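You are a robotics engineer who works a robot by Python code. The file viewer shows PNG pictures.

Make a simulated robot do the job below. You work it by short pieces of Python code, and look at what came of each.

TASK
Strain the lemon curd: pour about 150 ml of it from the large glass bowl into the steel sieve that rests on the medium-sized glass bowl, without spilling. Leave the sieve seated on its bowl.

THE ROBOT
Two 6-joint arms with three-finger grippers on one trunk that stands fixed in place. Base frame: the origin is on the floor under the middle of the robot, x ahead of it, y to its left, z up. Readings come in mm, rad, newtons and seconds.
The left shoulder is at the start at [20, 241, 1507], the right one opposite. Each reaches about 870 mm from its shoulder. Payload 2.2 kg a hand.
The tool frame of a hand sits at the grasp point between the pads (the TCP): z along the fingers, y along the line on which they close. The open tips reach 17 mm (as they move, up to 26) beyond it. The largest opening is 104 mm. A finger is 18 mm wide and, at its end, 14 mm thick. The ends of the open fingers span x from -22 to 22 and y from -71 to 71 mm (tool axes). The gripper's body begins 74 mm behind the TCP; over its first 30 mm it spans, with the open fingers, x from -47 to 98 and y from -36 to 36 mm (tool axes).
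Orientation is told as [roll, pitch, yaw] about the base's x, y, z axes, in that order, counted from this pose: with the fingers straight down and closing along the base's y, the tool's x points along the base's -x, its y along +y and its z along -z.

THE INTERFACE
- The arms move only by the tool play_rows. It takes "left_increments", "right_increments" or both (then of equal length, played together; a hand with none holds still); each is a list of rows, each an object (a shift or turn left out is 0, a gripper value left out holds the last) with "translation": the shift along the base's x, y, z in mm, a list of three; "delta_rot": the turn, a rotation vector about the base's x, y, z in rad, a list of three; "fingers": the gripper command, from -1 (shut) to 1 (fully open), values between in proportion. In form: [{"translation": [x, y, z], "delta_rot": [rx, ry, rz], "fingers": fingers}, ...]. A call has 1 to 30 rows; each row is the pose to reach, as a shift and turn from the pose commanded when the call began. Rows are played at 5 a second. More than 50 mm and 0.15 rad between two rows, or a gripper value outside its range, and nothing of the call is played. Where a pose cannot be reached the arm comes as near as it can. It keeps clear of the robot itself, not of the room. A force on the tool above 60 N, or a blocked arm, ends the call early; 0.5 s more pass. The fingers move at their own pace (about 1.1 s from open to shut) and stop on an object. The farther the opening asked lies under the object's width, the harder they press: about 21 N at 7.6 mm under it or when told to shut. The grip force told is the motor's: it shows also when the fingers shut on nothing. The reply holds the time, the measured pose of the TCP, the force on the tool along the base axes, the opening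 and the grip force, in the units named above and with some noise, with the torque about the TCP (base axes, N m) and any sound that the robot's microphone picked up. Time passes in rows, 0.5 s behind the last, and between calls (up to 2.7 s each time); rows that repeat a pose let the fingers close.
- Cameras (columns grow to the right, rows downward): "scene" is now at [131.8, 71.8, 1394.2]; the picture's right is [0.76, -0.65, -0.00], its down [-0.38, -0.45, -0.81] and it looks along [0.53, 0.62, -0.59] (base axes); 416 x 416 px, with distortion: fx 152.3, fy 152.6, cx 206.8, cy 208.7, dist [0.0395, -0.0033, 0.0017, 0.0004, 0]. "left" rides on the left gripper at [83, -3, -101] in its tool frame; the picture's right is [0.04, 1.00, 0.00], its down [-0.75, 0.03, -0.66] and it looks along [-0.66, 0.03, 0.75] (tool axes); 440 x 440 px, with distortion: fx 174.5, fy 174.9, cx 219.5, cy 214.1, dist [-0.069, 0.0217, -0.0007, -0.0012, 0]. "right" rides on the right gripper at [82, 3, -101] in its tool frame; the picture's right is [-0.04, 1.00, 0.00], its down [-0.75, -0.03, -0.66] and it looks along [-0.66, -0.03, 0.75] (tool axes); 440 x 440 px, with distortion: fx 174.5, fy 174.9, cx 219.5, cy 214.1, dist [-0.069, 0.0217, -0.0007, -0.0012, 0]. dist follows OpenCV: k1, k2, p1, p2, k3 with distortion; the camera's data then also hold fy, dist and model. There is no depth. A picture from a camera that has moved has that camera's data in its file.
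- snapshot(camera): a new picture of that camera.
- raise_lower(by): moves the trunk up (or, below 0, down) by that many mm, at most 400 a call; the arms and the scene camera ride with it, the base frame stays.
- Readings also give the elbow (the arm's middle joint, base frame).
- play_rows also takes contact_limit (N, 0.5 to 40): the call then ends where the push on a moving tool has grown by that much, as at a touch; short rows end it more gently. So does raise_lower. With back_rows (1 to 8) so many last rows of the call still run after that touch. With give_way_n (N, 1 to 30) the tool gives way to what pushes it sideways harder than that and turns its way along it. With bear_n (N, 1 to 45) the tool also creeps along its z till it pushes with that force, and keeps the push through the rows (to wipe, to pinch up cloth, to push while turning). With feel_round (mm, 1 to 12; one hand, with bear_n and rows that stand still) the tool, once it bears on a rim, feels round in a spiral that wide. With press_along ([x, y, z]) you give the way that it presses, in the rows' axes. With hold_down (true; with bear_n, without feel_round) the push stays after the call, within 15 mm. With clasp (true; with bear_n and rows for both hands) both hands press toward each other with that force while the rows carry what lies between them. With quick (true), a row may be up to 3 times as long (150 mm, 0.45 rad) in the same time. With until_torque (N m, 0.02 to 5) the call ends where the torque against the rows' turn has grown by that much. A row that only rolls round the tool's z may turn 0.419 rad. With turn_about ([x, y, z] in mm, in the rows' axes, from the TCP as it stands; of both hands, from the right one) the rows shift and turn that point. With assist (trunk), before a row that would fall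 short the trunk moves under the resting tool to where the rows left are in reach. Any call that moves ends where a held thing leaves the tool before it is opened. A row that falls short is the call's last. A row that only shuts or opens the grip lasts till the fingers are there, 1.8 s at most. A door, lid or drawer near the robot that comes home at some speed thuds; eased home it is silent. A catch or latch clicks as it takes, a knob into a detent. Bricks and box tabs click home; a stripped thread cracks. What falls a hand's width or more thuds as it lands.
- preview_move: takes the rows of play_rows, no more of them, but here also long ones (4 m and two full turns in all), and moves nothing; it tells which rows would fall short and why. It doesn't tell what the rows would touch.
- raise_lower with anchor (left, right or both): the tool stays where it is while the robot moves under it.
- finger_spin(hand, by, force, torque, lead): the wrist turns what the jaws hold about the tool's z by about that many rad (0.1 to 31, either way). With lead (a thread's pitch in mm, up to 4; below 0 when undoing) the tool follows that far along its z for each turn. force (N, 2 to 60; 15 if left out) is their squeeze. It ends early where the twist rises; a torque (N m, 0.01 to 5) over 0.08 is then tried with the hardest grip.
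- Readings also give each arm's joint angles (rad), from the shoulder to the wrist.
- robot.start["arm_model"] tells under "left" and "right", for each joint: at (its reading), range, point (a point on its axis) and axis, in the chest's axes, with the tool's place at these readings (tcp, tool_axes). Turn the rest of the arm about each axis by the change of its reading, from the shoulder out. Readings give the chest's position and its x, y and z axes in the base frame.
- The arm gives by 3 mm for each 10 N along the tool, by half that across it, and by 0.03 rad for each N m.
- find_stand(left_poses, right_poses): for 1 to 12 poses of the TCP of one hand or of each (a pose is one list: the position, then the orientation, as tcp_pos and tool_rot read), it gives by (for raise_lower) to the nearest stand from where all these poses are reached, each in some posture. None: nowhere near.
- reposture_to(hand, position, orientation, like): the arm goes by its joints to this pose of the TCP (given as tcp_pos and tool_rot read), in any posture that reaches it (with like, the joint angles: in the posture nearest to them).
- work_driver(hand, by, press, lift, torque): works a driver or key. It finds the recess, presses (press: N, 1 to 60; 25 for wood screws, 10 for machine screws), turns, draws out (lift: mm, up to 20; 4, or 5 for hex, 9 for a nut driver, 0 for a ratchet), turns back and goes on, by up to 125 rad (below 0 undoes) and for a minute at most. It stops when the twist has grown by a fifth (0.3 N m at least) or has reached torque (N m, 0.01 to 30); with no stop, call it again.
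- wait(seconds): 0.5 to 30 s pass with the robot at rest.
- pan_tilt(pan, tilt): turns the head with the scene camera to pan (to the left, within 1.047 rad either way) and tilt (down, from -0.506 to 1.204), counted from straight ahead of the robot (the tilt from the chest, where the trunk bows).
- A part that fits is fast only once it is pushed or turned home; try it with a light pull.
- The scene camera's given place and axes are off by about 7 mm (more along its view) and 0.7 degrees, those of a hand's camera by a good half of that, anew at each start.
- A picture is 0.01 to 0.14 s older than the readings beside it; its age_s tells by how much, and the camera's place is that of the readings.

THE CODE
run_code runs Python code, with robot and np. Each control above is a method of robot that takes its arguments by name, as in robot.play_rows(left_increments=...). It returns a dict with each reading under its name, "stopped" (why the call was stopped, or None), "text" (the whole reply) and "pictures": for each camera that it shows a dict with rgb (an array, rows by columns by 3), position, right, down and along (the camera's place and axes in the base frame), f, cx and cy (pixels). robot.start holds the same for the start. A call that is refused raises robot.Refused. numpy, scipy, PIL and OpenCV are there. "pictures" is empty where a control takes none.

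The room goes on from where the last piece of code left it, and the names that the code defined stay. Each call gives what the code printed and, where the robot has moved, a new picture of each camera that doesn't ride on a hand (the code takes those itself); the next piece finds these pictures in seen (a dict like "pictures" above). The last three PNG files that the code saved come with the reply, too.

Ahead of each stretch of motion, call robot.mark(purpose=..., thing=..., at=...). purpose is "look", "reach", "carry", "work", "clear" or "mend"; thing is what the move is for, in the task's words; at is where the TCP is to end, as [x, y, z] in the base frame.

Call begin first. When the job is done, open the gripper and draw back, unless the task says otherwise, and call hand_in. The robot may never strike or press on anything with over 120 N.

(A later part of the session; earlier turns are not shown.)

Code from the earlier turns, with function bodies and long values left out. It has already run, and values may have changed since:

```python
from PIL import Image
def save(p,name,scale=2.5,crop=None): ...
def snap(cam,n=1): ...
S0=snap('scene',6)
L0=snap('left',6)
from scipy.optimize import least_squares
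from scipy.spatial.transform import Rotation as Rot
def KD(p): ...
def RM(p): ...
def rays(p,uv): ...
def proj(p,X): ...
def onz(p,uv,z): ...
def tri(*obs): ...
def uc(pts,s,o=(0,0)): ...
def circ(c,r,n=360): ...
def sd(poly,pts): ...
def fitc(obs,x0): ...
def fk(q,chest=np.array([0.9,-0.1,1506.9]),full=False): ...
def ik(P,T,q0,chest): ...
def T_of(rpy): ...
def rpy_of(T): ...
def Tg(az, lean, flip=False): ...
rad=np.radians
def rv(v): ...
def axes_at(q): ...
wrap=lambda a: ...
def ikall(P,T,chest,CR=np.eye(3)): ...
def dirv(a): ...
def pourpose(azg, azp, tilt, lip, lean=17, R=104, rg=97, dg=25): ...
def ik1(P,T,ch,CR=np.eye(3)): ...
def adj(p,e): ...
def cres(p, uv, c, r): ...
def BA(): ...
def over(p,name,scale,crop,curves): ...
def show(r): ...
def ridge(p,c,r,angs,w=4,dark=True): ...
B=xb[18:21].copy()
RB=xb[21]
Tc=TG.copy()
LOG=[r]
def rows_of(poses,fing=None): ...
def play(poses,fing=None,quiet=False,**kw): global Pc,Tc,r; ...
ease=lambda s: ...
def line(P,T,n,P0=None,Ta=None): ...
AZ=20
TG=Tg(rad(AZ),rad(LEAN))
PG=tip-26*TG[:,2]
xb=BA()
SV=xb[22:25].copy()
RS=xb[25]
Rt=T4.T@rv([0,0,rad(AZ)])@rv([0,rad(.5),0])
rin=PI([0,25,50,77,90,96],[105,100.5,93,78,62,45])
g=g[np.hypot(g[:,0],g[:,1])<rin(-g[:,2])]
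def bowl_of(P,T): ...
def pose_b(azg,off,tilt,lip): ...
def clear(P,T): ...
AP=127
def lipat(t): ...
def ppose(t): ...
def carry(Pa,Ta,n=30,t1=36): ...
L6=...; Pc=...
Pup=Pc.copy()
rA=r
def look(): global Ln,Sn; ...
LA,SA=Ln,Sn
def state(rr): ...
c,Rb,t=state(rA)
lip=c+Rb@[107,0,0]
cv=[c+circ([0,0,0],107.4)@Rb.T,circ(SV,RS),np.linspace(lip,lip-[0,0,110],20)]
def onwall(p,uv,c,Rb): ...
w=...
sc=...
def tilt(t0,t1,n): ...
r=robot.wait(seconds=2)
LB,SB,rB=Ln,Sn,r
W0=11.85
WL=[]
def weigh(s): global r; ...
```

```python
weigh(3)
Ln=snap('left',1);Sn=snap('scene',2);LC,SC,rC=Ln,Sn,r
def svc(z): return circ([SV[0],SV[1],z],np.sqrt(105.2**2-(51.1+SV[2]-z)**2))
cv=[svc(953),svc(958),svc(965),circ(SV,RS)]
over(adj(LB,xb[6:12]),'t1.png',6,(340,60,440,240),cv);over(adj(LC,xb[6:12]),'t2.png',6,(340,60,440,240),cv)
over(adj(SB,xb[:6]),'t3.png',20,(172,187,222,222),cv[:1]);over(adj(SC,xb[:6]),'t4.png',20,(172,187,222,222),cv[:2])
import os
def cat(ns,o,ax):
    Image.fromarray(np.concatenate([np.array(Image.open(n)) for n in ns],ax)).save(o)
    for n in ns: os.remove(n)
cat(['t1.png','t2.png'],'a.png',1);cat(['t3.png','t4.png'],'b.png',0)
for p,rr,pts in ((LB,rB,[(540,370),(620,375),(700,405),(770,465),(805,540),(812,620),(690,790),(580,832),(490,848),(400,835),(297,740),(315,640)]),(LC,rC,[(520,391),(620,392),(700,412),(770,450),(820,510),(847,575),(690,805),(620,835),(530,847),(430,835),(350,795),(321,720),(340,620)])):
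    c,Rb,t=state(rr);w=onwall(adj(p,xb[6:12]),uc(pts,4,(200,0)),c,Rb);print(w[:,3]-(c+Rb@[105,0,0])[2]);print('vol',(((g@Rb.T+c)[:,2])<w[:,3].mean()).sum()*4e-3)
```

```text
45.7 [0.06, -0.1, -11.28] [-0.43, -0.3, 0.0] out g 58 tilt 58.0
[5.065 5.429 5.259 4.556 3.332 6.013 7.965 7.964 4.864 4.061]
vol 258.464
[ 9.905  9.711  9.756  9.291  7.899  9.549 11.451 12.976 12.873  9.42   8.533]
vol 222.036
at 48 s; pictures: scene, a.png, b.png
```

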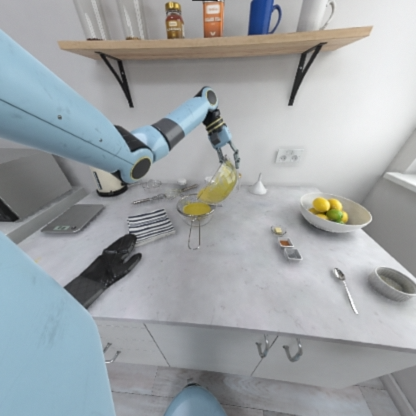

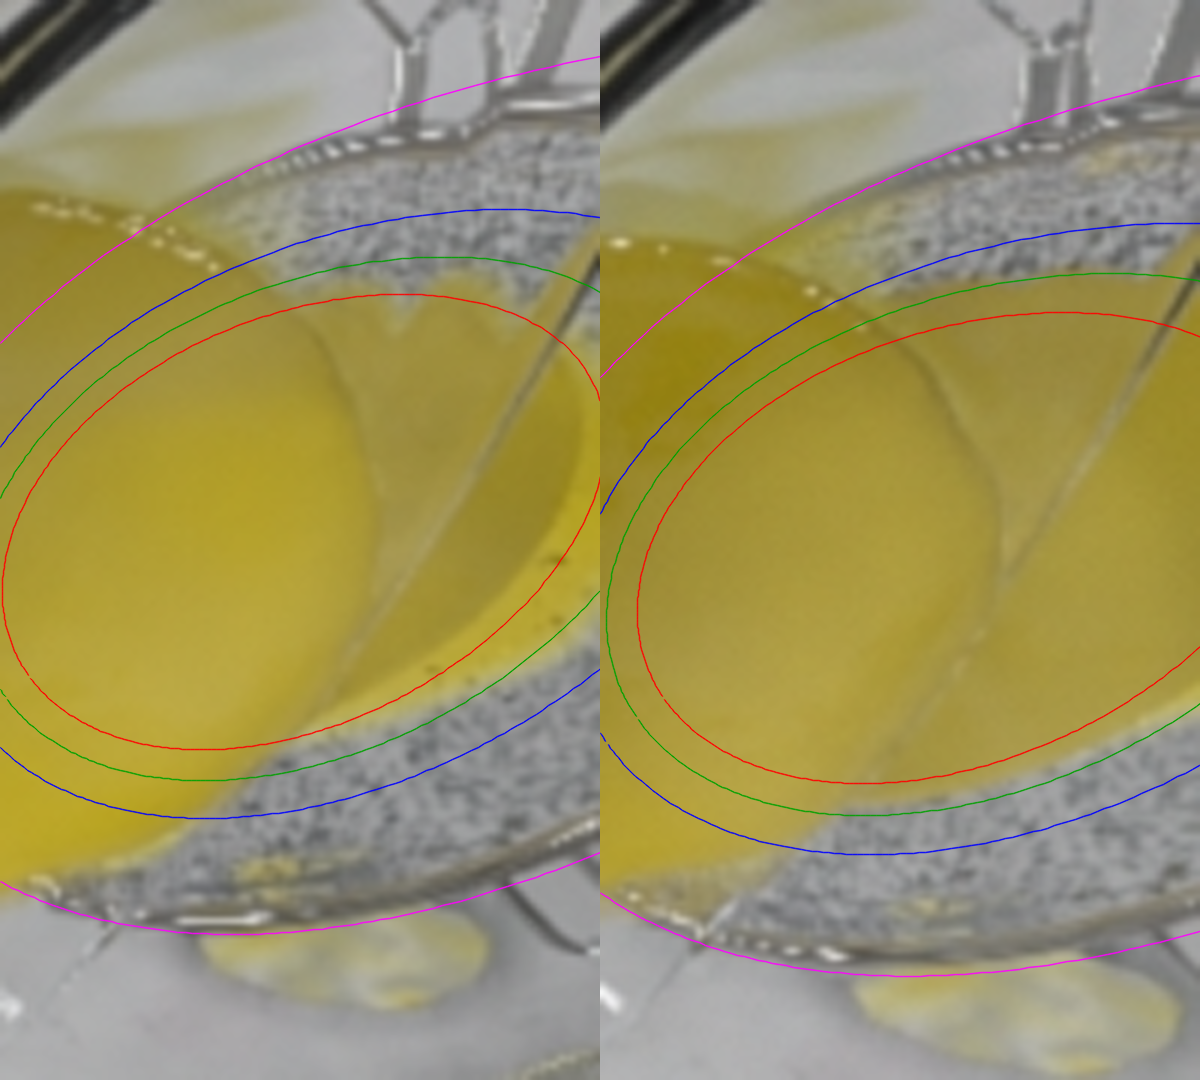

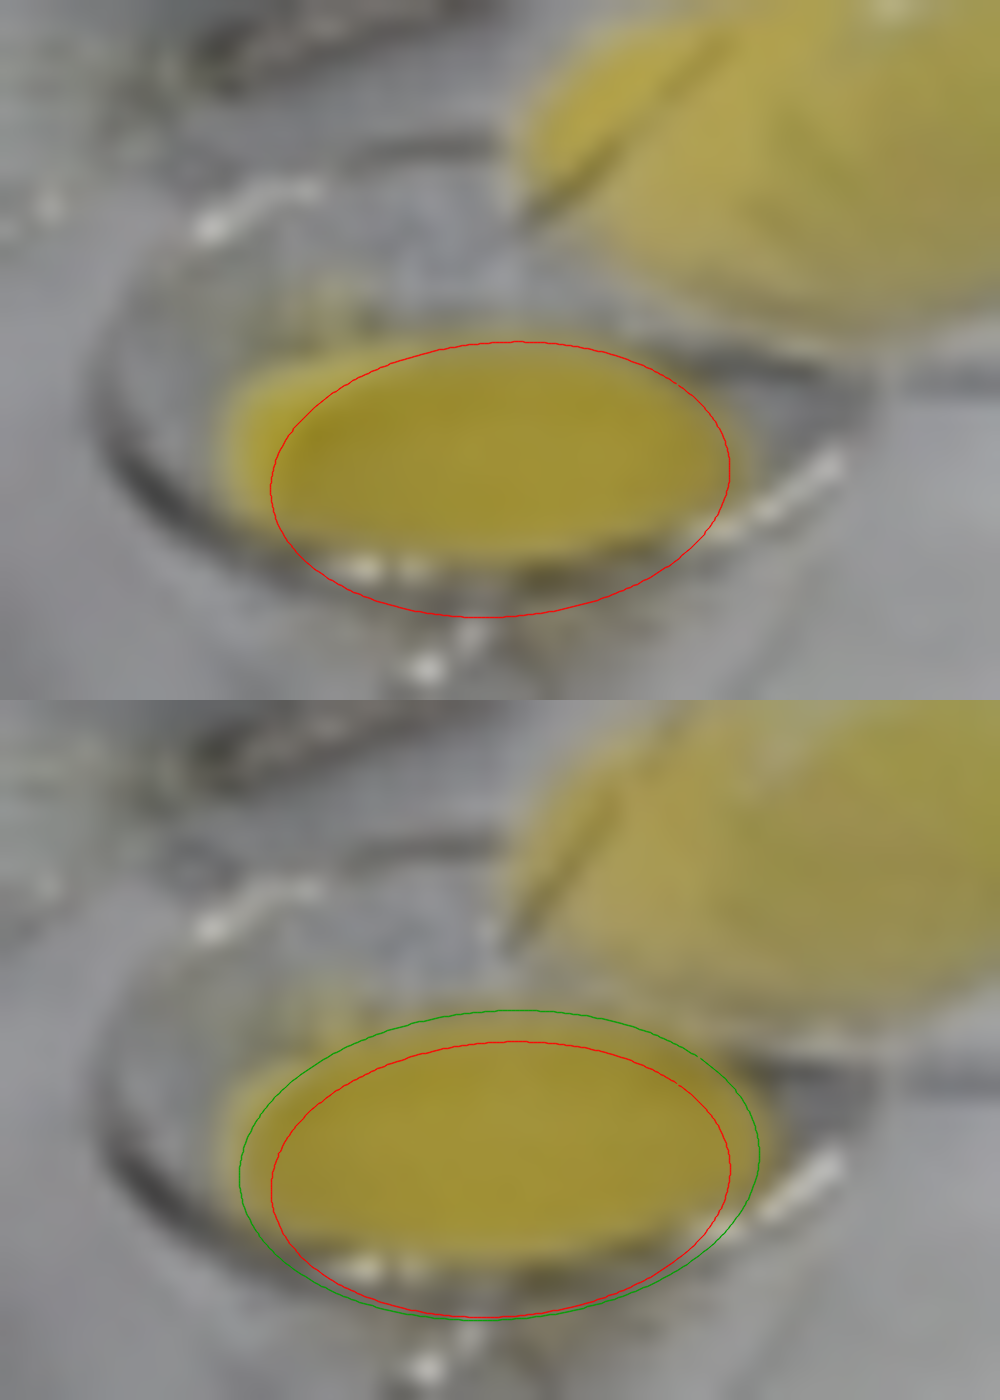

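```python
W0=11.88
play(tilt(58,65,7),quiet=True);TC=65;o=[]
for i in range(3):
    o.append(weigh(2))
    if o[-1]>168 or (len(o)>1 and np.mean(o[-2:])>150):
        play(tilt(65,44,7),quiet=True);TC=44;weigh(3);break
def look2():
    global Ln,Sn
    Ln=snap('left',1);Sn=snap('scene',1)
    over(adj(Ln,xb[6:12]),'a.png',4,(200,0,440,280),[svc(965)]);over(adj(Sn,xb[:6]),'b.png',16,(172,180,232,232),[svc(953),svc(958),svc(965)])
look2();print(TC)
```

```text
55.1 [0.02, 0.06, -10.98] [-0.3, -0.23, -0.01] out g 92 tilt 64.7
57.4 [0.08, 0.1, -10.6] [-0.32, -0.23, 0.02] out g 130 tilt 64.7
59.7 [0.12, -0.1, -10.65] [-0.27, -0.18, 0.01] out g 125 tilt 64.7
65
at 61 s; pictures: scene, a.png, b.png
```

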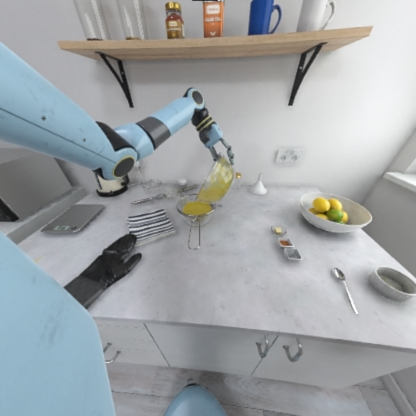

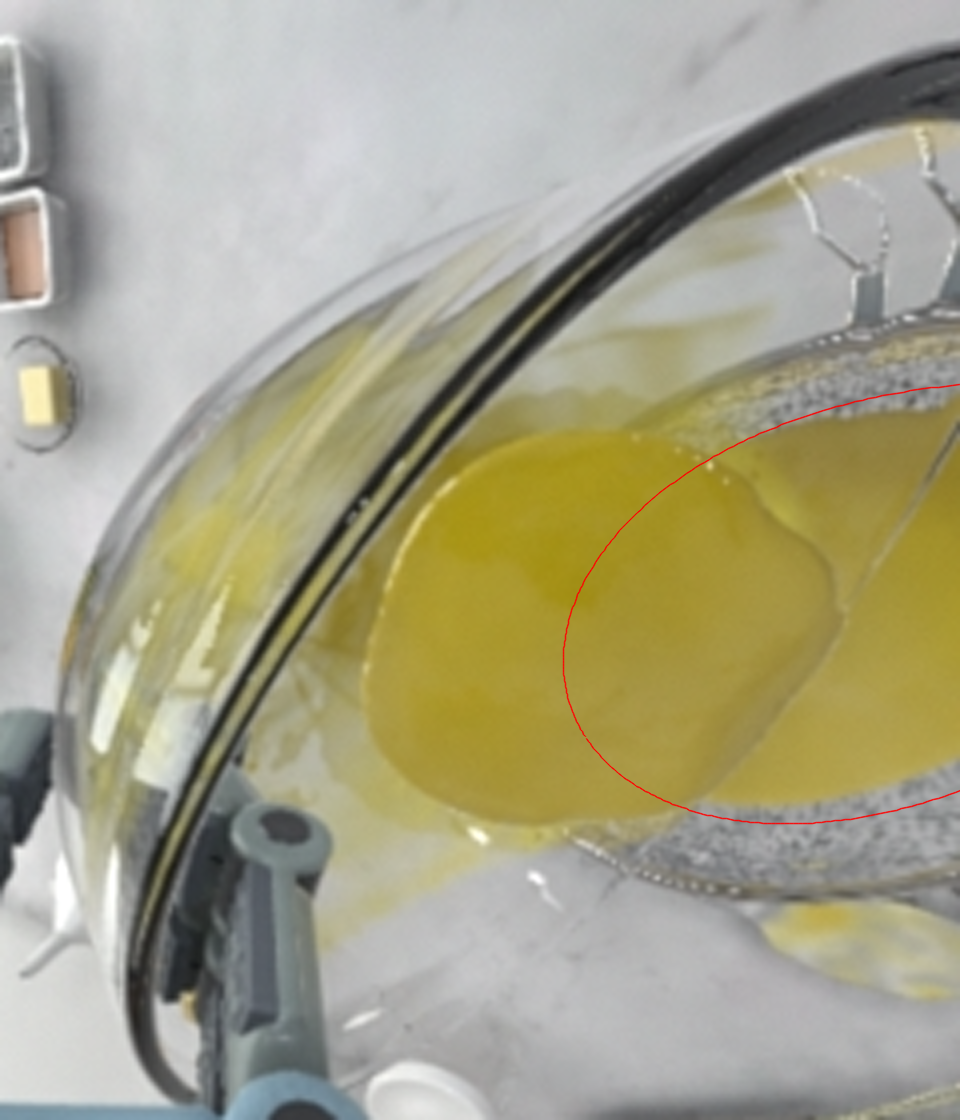

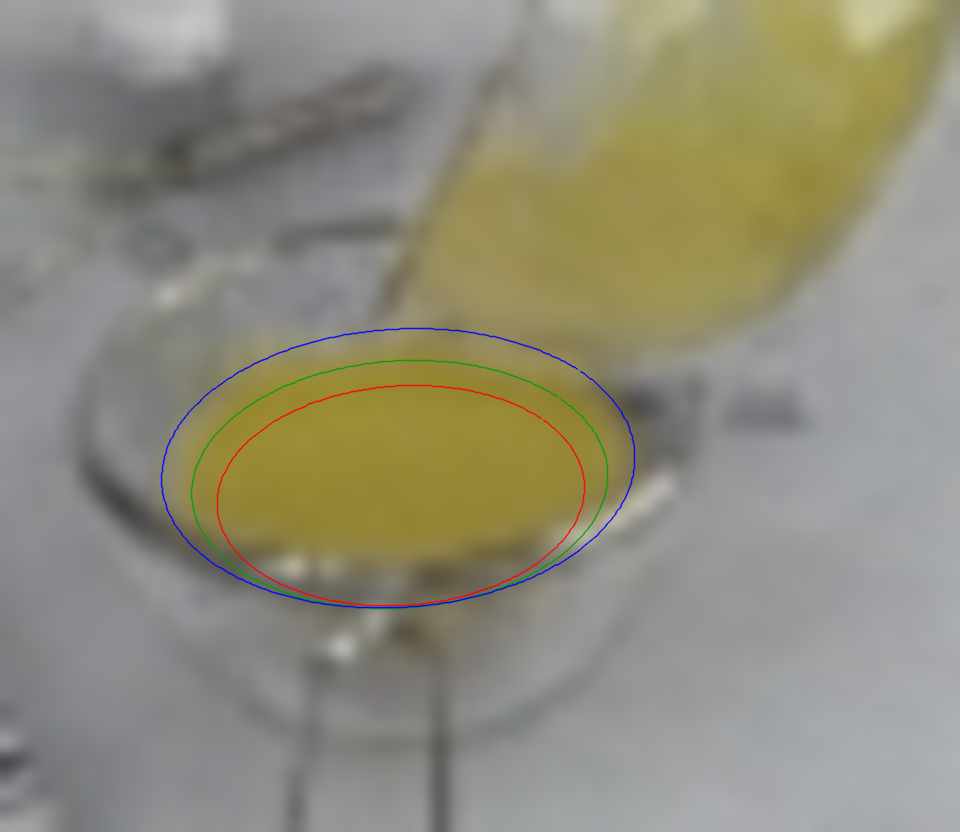

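```python
def volpic(p,rr,pts):
    c,Rb,t=state(rr);w=onwall(adj(p,xb[6:12]),uc(pts,4,(200,0)),c,Rb);print(w[:,3]-(c+Rb@[105,0,0])[2],'vol',(((g@Rb.T+c)[:,2])<w[:,3].mean()).sum()*4e-3)
volpic(Ln,r,[(450,485),(520,440),(600,430),(680,448),(750,485),(820,555),(660,813),(560,823),(470,813),(400,780),(365,700),(385,595)])
play(tilt(65,67.5,4),quiet=True);TC=67.5;o=[]
for i in range(2):
    o.append(weigh(3))
    if o[-1]>168 or (len(o)>1 and np.mean(o[-2:])>154):
        look2();rD=r;LD=Ln
        play(tilt(67.5,42,9),quiet=True);TC=42;weigh(4);break
if TC>60: look2();rD=r;LD=Ln
print(TC)
```

```text
[ 8.048  8.694  8.991  7.841  7.062  6.322  9.902 12.38  13.013  9.996  8.509] vol 124.22800000000001
68.7 [0.01, -0.03, -10.26] [-0.27, -0.18, -0.02] out g 165 tilt 67.1
72.1 [0.13, 0.01, -10.23] [-0.24, -0.18, 0.0] out g 168 tilt 67.1
80.5 [-0.06, 0.11, -10.27] [-0.58, -0.42, 0.0] out g 164 tilt 42.2
42
at 81 s; pictures: scene, a.png, b.png
```

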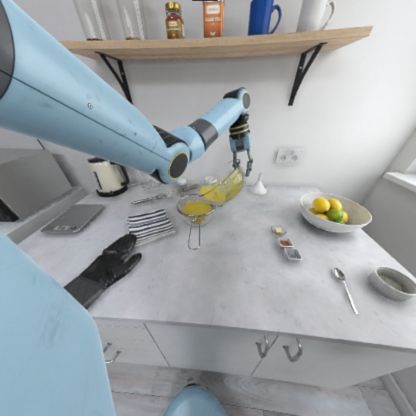

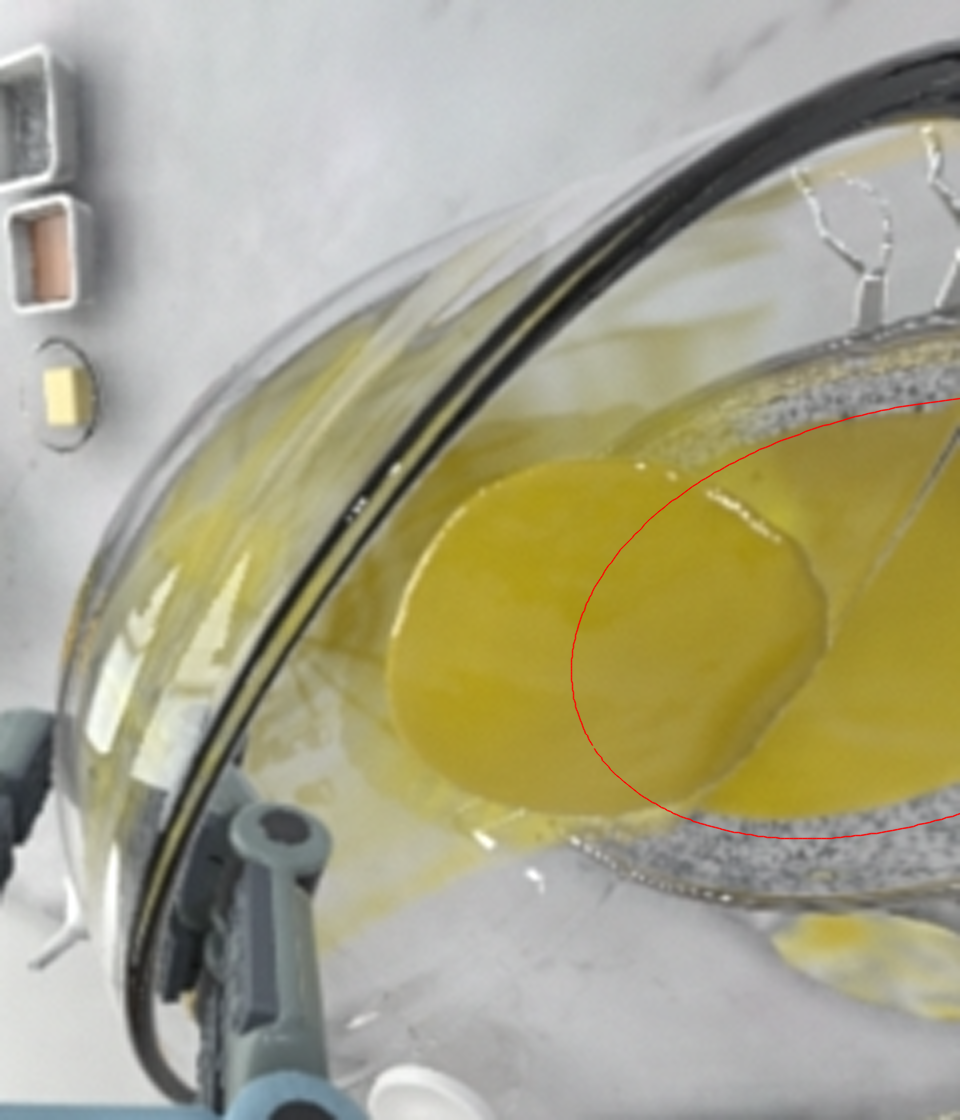

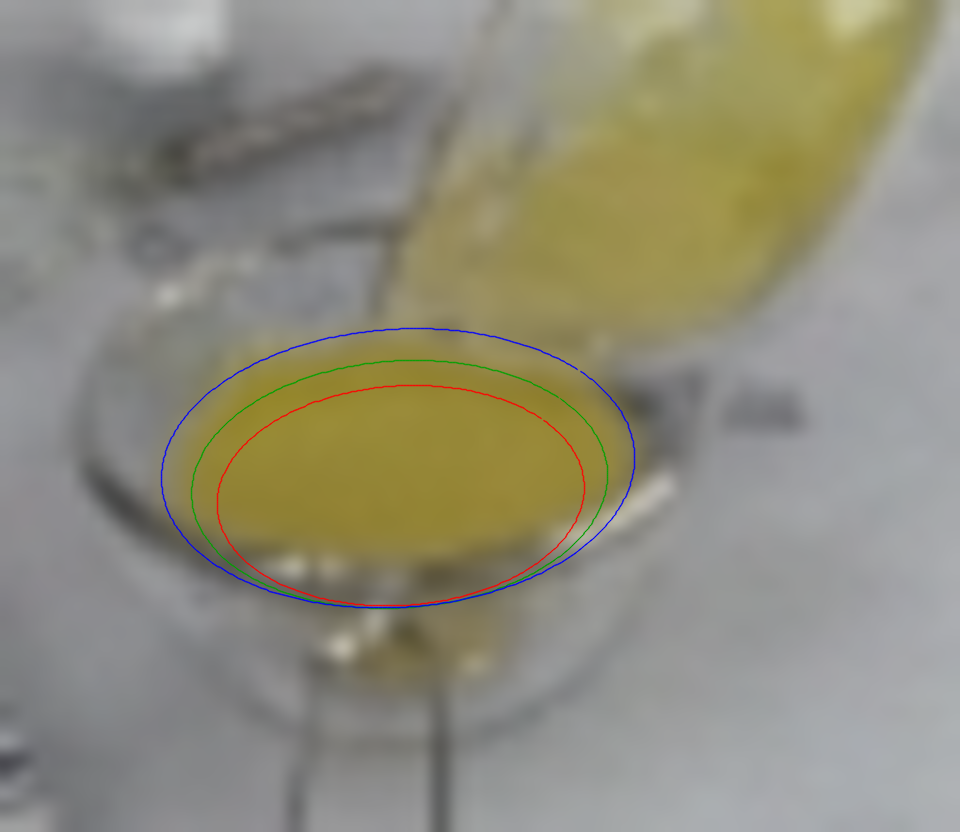

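```python
volpic(LD,rD,[(480,492),(540,466),(610,459),(680,477),(750,517),(810,570),(640,812),(560,814),(480,797),(420,755),(388,680),(405,595)])
def back(Pa,Ta,n=30,t1=42):
    Pb,Tb=ppose(t1);out=[]
    w0=Rot.from_matrix(Ta@(rv([0,0,rad(AZ)])@Rt.T).T).as_rotvec()
    for i in range(n-1,-1,-1):
        u=i/n;s=ease(min(1,u/.85));s2=ease(np.clip((u-.4)/.6,0,1));az=AZ+(AP-AZ)*s;t=t1*s2
        T=rv(w0*(1-s))@rv(dirv(az+90)*rad(t))@rv([0,0,rad(az)])@Rt.T
        out.append((Pa+(Pb-Pa)*np.array([ease(u),ease(u),s2]),T))
    return out
ps=back(Pup,TG);cl=[clear(*p)[0] for p in ps];print(cl)
pv=robot.preview_move(left_increments=rows_of(ps))['text'];print(pv)
if min(cl)>18 and 'short' not in pv:
    robot.mark(purpose='carry',thing='large glass bowl',at=PG.tolist())
    play(ps)
    Ln=snap('left',1);save(Ln,'a.png',2);Sn=snap('scene',2);save(Sn,'b.png',6,(150,130,320,270))
```

```text
[7.46  6.795 6.921 5.816 5.133 4.83  6.939 8.212 9.587 9.086 8.611 8.548] vol 82.292
[23, 24, 24, 24, 25, 27, 28, 31, 33, 36, 40, 45, 50, 56, 64, 73, 84, 95, 107, 119, 132, 144, 154, 164, 173, 181, 187, 191, 194, 195]
every row is in reach
{'stopped': None, 'time_s': 91.6, 'left_tcp_pos': [691.0, 345.2, 1118.6], 'left_tool_rot': [0.502, 0.006, -1.218], 'left_force': [-0.3, -0.2, -10.5], 'left_ft_torque': [-0.33, 0.99, 0.0], 'left_gripper_width': 9.5, 'left_grasp_force': 16.2, 'left_joint angles': [0.761, 0.124, 0.0, 0.979, -0.056, -1.26, -1.279], 'left_elbow': [276.2, 283.3, 1284.6], "left joints allow a turn about the tool's z of": [1.571, -4.189], 'chest position': [2.5, 0.6, 1509.4]}
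err [ 0.642 -0.471 -1.631] [0.004 0.006 0.004]
at 92 s; pictures: scene, a.png, b.png
```

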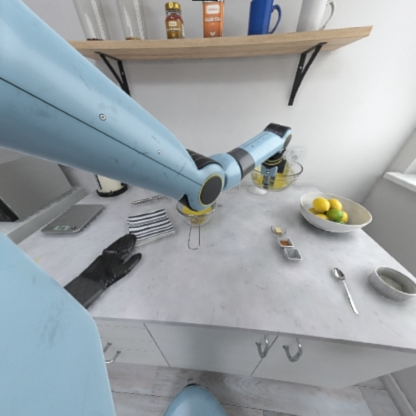

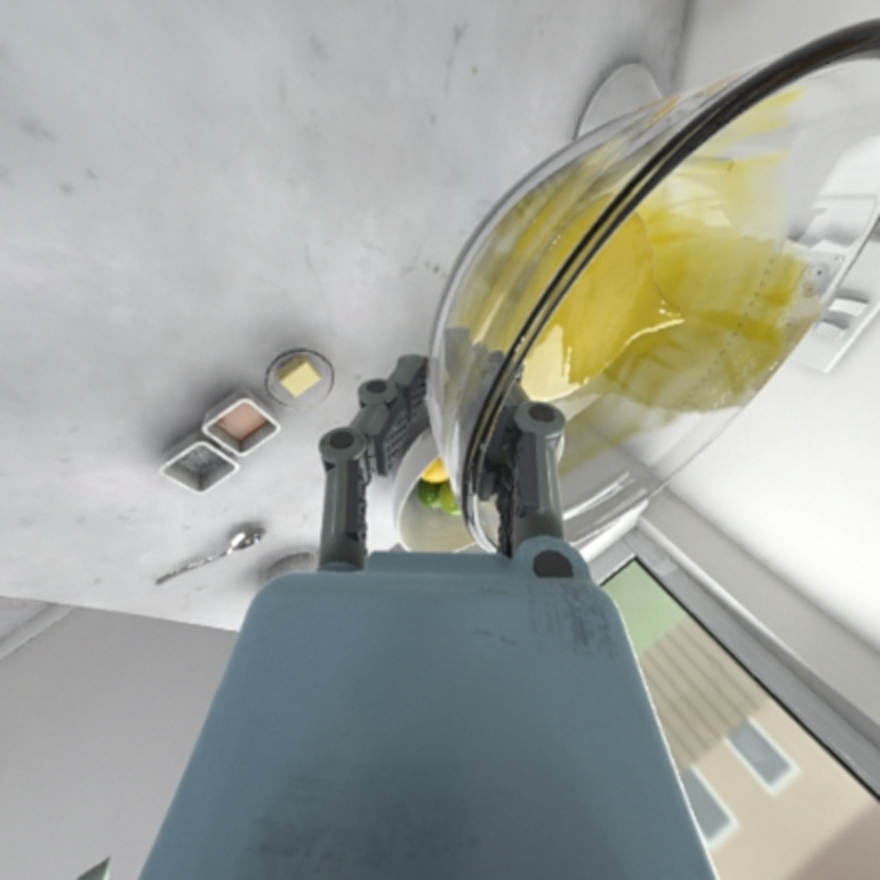

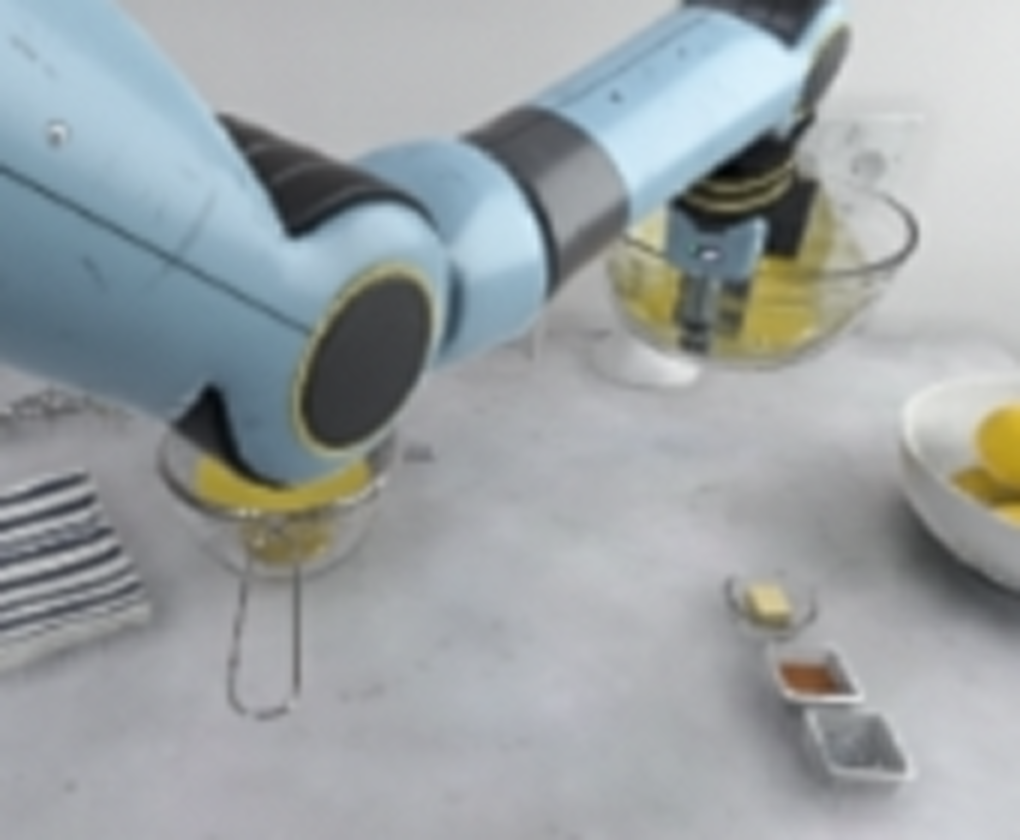

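```python
L7=Ln
robot.mark(purpose='carry',thing='large glass bowl',at=PG.tolist())
r=robot.raise_lower(by=-130);show(r);Pc=Pc-[0,0,130]
play(line(PG,TG,8))
Ln=snap('left',1);save(Ln,'a.png',2)
save(L6,'t1.png',5,(130,0,330,110));save(L7,'t2.png',5,(130,0,330,110));cat(['t1.png','t2.png'],'b.png',0)
```

```text
{'stopped': None, 'time_s': 94.2, 'left_tcp_pos': [689.3, 346.5, 990.2], 'left_tool_rot': [0.507, -0.004, -1.216], 'left_force': [-0.8, -0.3, -10.8], 'left_ft_torque': [-0.37, 0.98, 0.01], 'left_gripper_width': 9.5, 'left_grasp_force': 16.0, 'left_joint angles': [0.757, 0.127, 0.0, 1.005, -0.044, -1.269, -1.279], 'left_elbow': [273.5, 284.2, 1148.5], 'chest position': [2.9, 1.6, 1375.4]}
{'stopped': None, 'time_s': 96.4, 'left_tcp_pos': [690.2, 344.5, 965.4], 'left_tool_rot': [0.504, -0.004, -1.217], 'left_force': [-0.3, 1.1, -9.8], 'left_ft_torque': [-0.37, 0.98, 0.01], 'left_gripper_width': 9.5, 'left_grasp_force': 16.1, 'left_joint angles': [0.752, 0.124, 0.0, 0.934, -0.049, -1.196, -1.272], 'left_elbow': [275.5, 282.8, 1145.8], "left joints allow a turn about the tool's z of": [1.745, -4.189], 'chest position': [3.2, 1.7, 1375.7]}
err [-0.158 -1.171  0.169] [-0.004  0.001  0.005]
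at 97 s; pictures: scene, a.png, b.png
```

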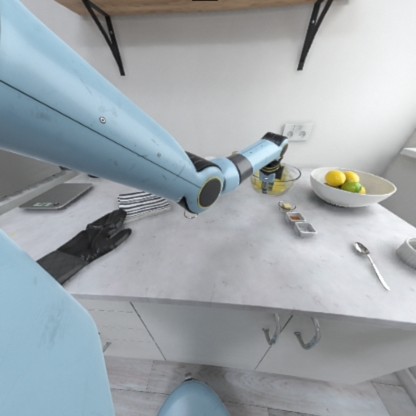

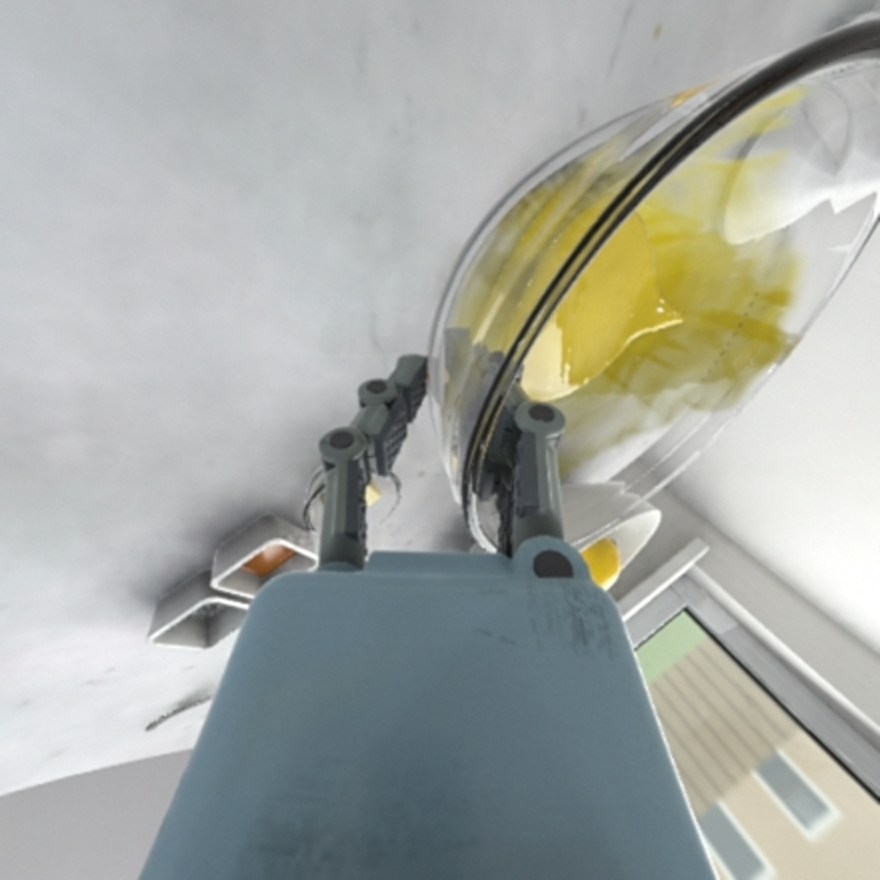

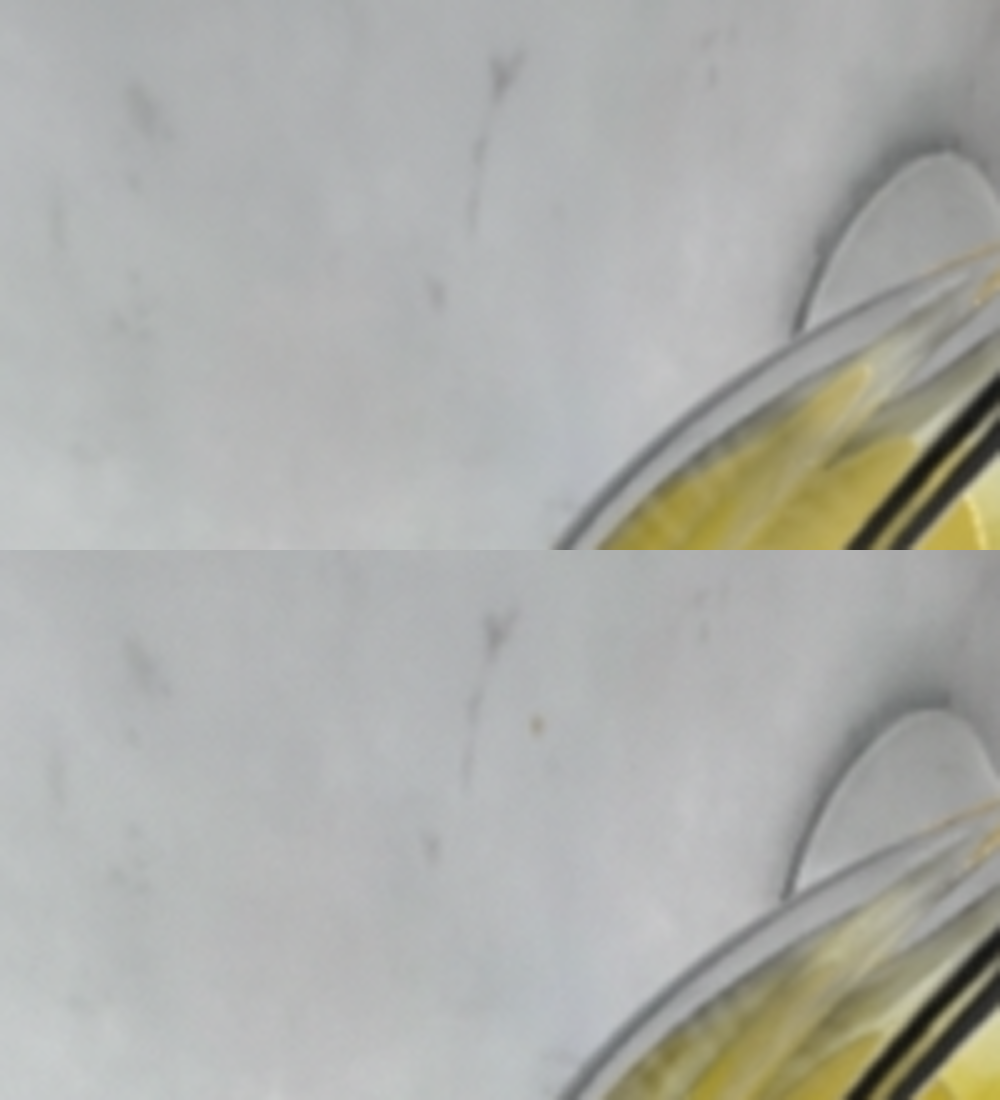

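```python
Td=Tg(rad(AZ),rad(28.2))
robot.mark(purpose='carry',thing='large glass bowl',at=(PG-[0,0,4]).tolist())
play(line(PG-[0,0,4.5],Td,4),contact_limit=11)
```

```text
{'stopped': None, 'time_s': 98.9, 'left_tcp_pos': [690.6, 345.4, 964.1], 'left_tool_rot': [0.498, -0.001, -1.22], 'left_force': [-1.2, -0.8, -3.6], 'left_ft_torque': [-0.35, 0.81, 0.02], 'left_gripper_width': 9.5, 'left_grasp_force': 16.2, 'left_joint angles': [0.761, 0.124, 0.0, 0.911, -0.047, -1.189, -1.276], 'left_elbow': [278.9, 280.8, 1150.0], "left joints allow a turn about the tool's z of": [1.745, -4.189], 'chest position': [2.3, -0.2, 1376.9]}
err [ 0.242 -0.271  3.369] [ 0.001 -0.006  0.002]
at 99 s; pictures: scene
```

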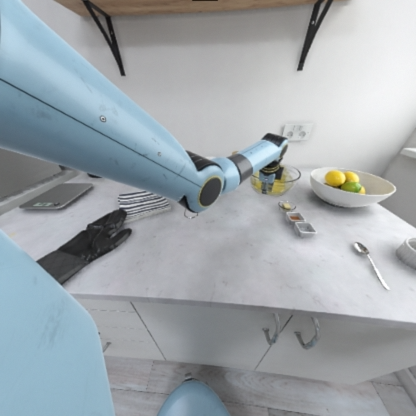

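```python
Pw=Pc-70*Tg(rad(AZ),rad(15))[:,2];Tw=Tg(rad(AZ),rad(17))
robot.mark(purpose='clear',thing='large glass bowl',at=(Pw+[0,0,130]).tolist())
ps=[(Pc.copy(),Tc.copy())]*3+line(Pw,Tw,8)
play(ps,[-.8,-.6,-.25,-.1,.05,.2,.4,.6,.8,1,1])
r=robot.raise_lower(by=130);show(r);Pc=Pc+[0,0,130]
Ln=snap('left',2);save(Ln,'a.png',2.5);Sn=snap('scene',3)
save(S0,'t1.png',6,(150,160,320,260));save(Sn,'t2.png',6,(150,160,320,260));cat(['t1.png','t2.png'],'b.png',0)
p=adj(Ln,xb[6:12]);print(cres(p,ridge(p,B,RB,range(0,360,20)),B,RB))
```

```text
{'stopped': None, 'time_s': 104.5, 'left_tcp_pos': [672.7, 339.6, 1029.4], 'left_tool_rot': [0.295, -0.004, -1.224], 'left_force': [-0.1, -0.8, 0.2], 'left_ft_torque': [0.01, -0.02, -0.01], 'left_gripper_width': 103.6, 'left_grasp_force': 0.1, 'left_joint angles': [0.88, 0.141, 0.0, 0.949, 0.019, -1.539, -1.316], 'left_elbow': [301.1, 289.4, 1181.9], "left joints allow a turn about the tool's z of": [1.571, -4.189], 'chest position': [2.2, -0.2, 1376.8]}
err [-0.633  0.125  1.054] [-0.004  0.    -0.002]
{'stopped': None, 'time_s': 107.0, 'left_tcp_pos': [672.9, 339.0, 1156.4], 'left_tool_rot': [0.293, -0.004, -1.224], 'left_force': [0.4, 0.2, 0.3], 'left_ft_torque': [0.0, 0.0, 0.01], 'left_gripper_width': 103.6, 'left_grasp_force': 0.1, 'left_joint angles': [0.88, 0.14, 0.0, 0.932, 0.017, -1.529, -1.316], 'left_elbow': [301.9, 288.6, 1315.0], 'chest position': [0.6, 1.3, 1506.3]}
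[ 1.3    1.602  2.002  1.8    1.803  1.004 -0.2   -2.096 -2.797 -2.8   -2.897 -2.597 -1.9   -1.398  0.601]
at 109 s; pictures: scene, a.png, b.png
```

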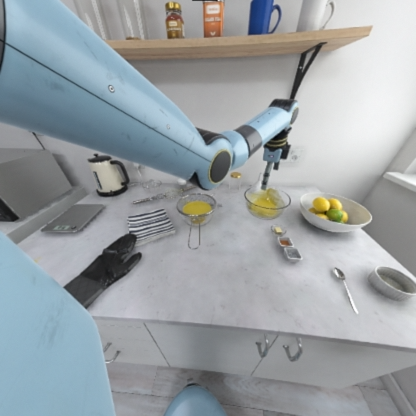

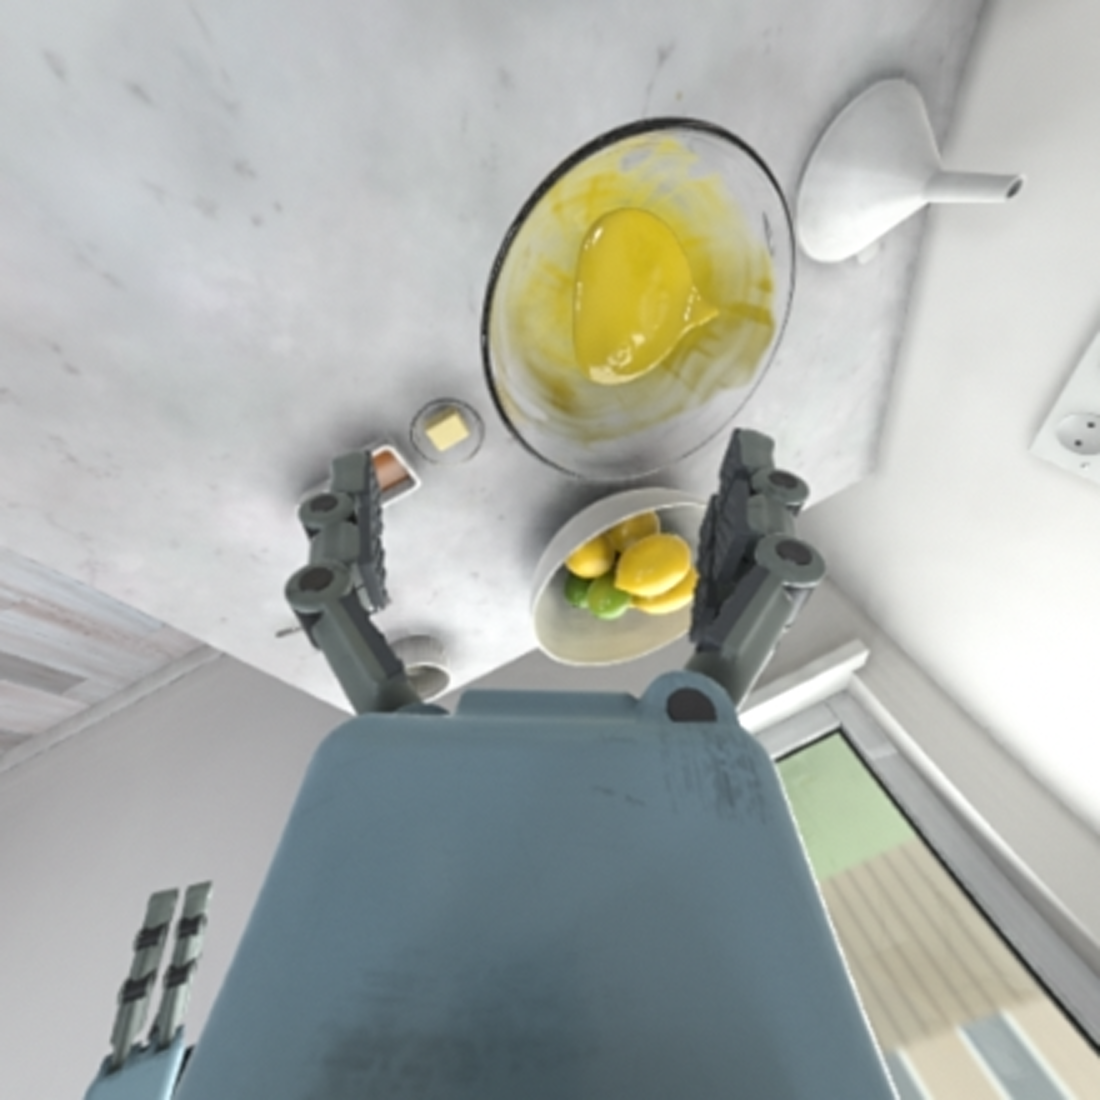

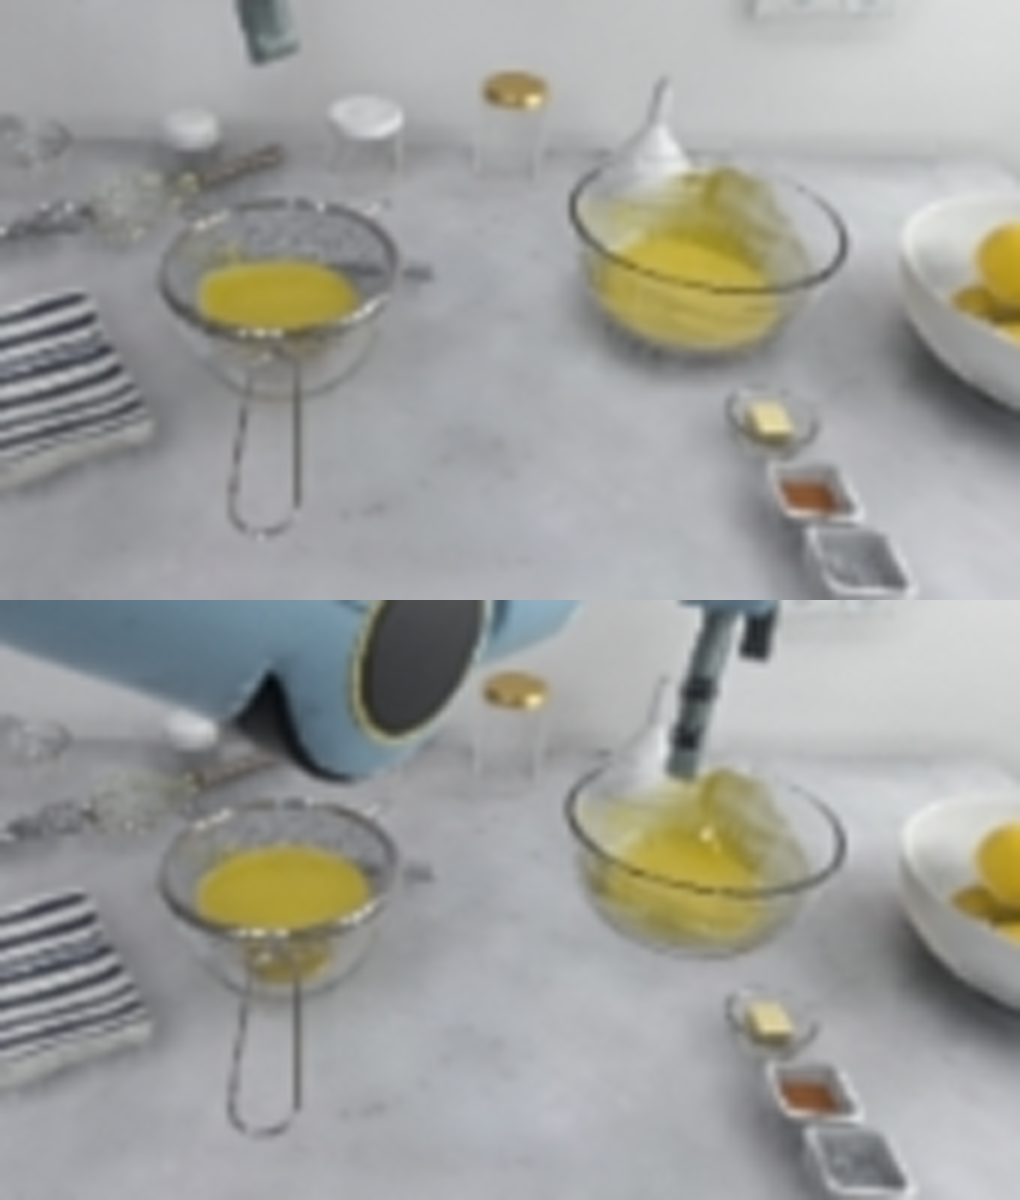

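Request:
hand_in()

```text
Handed in.
```

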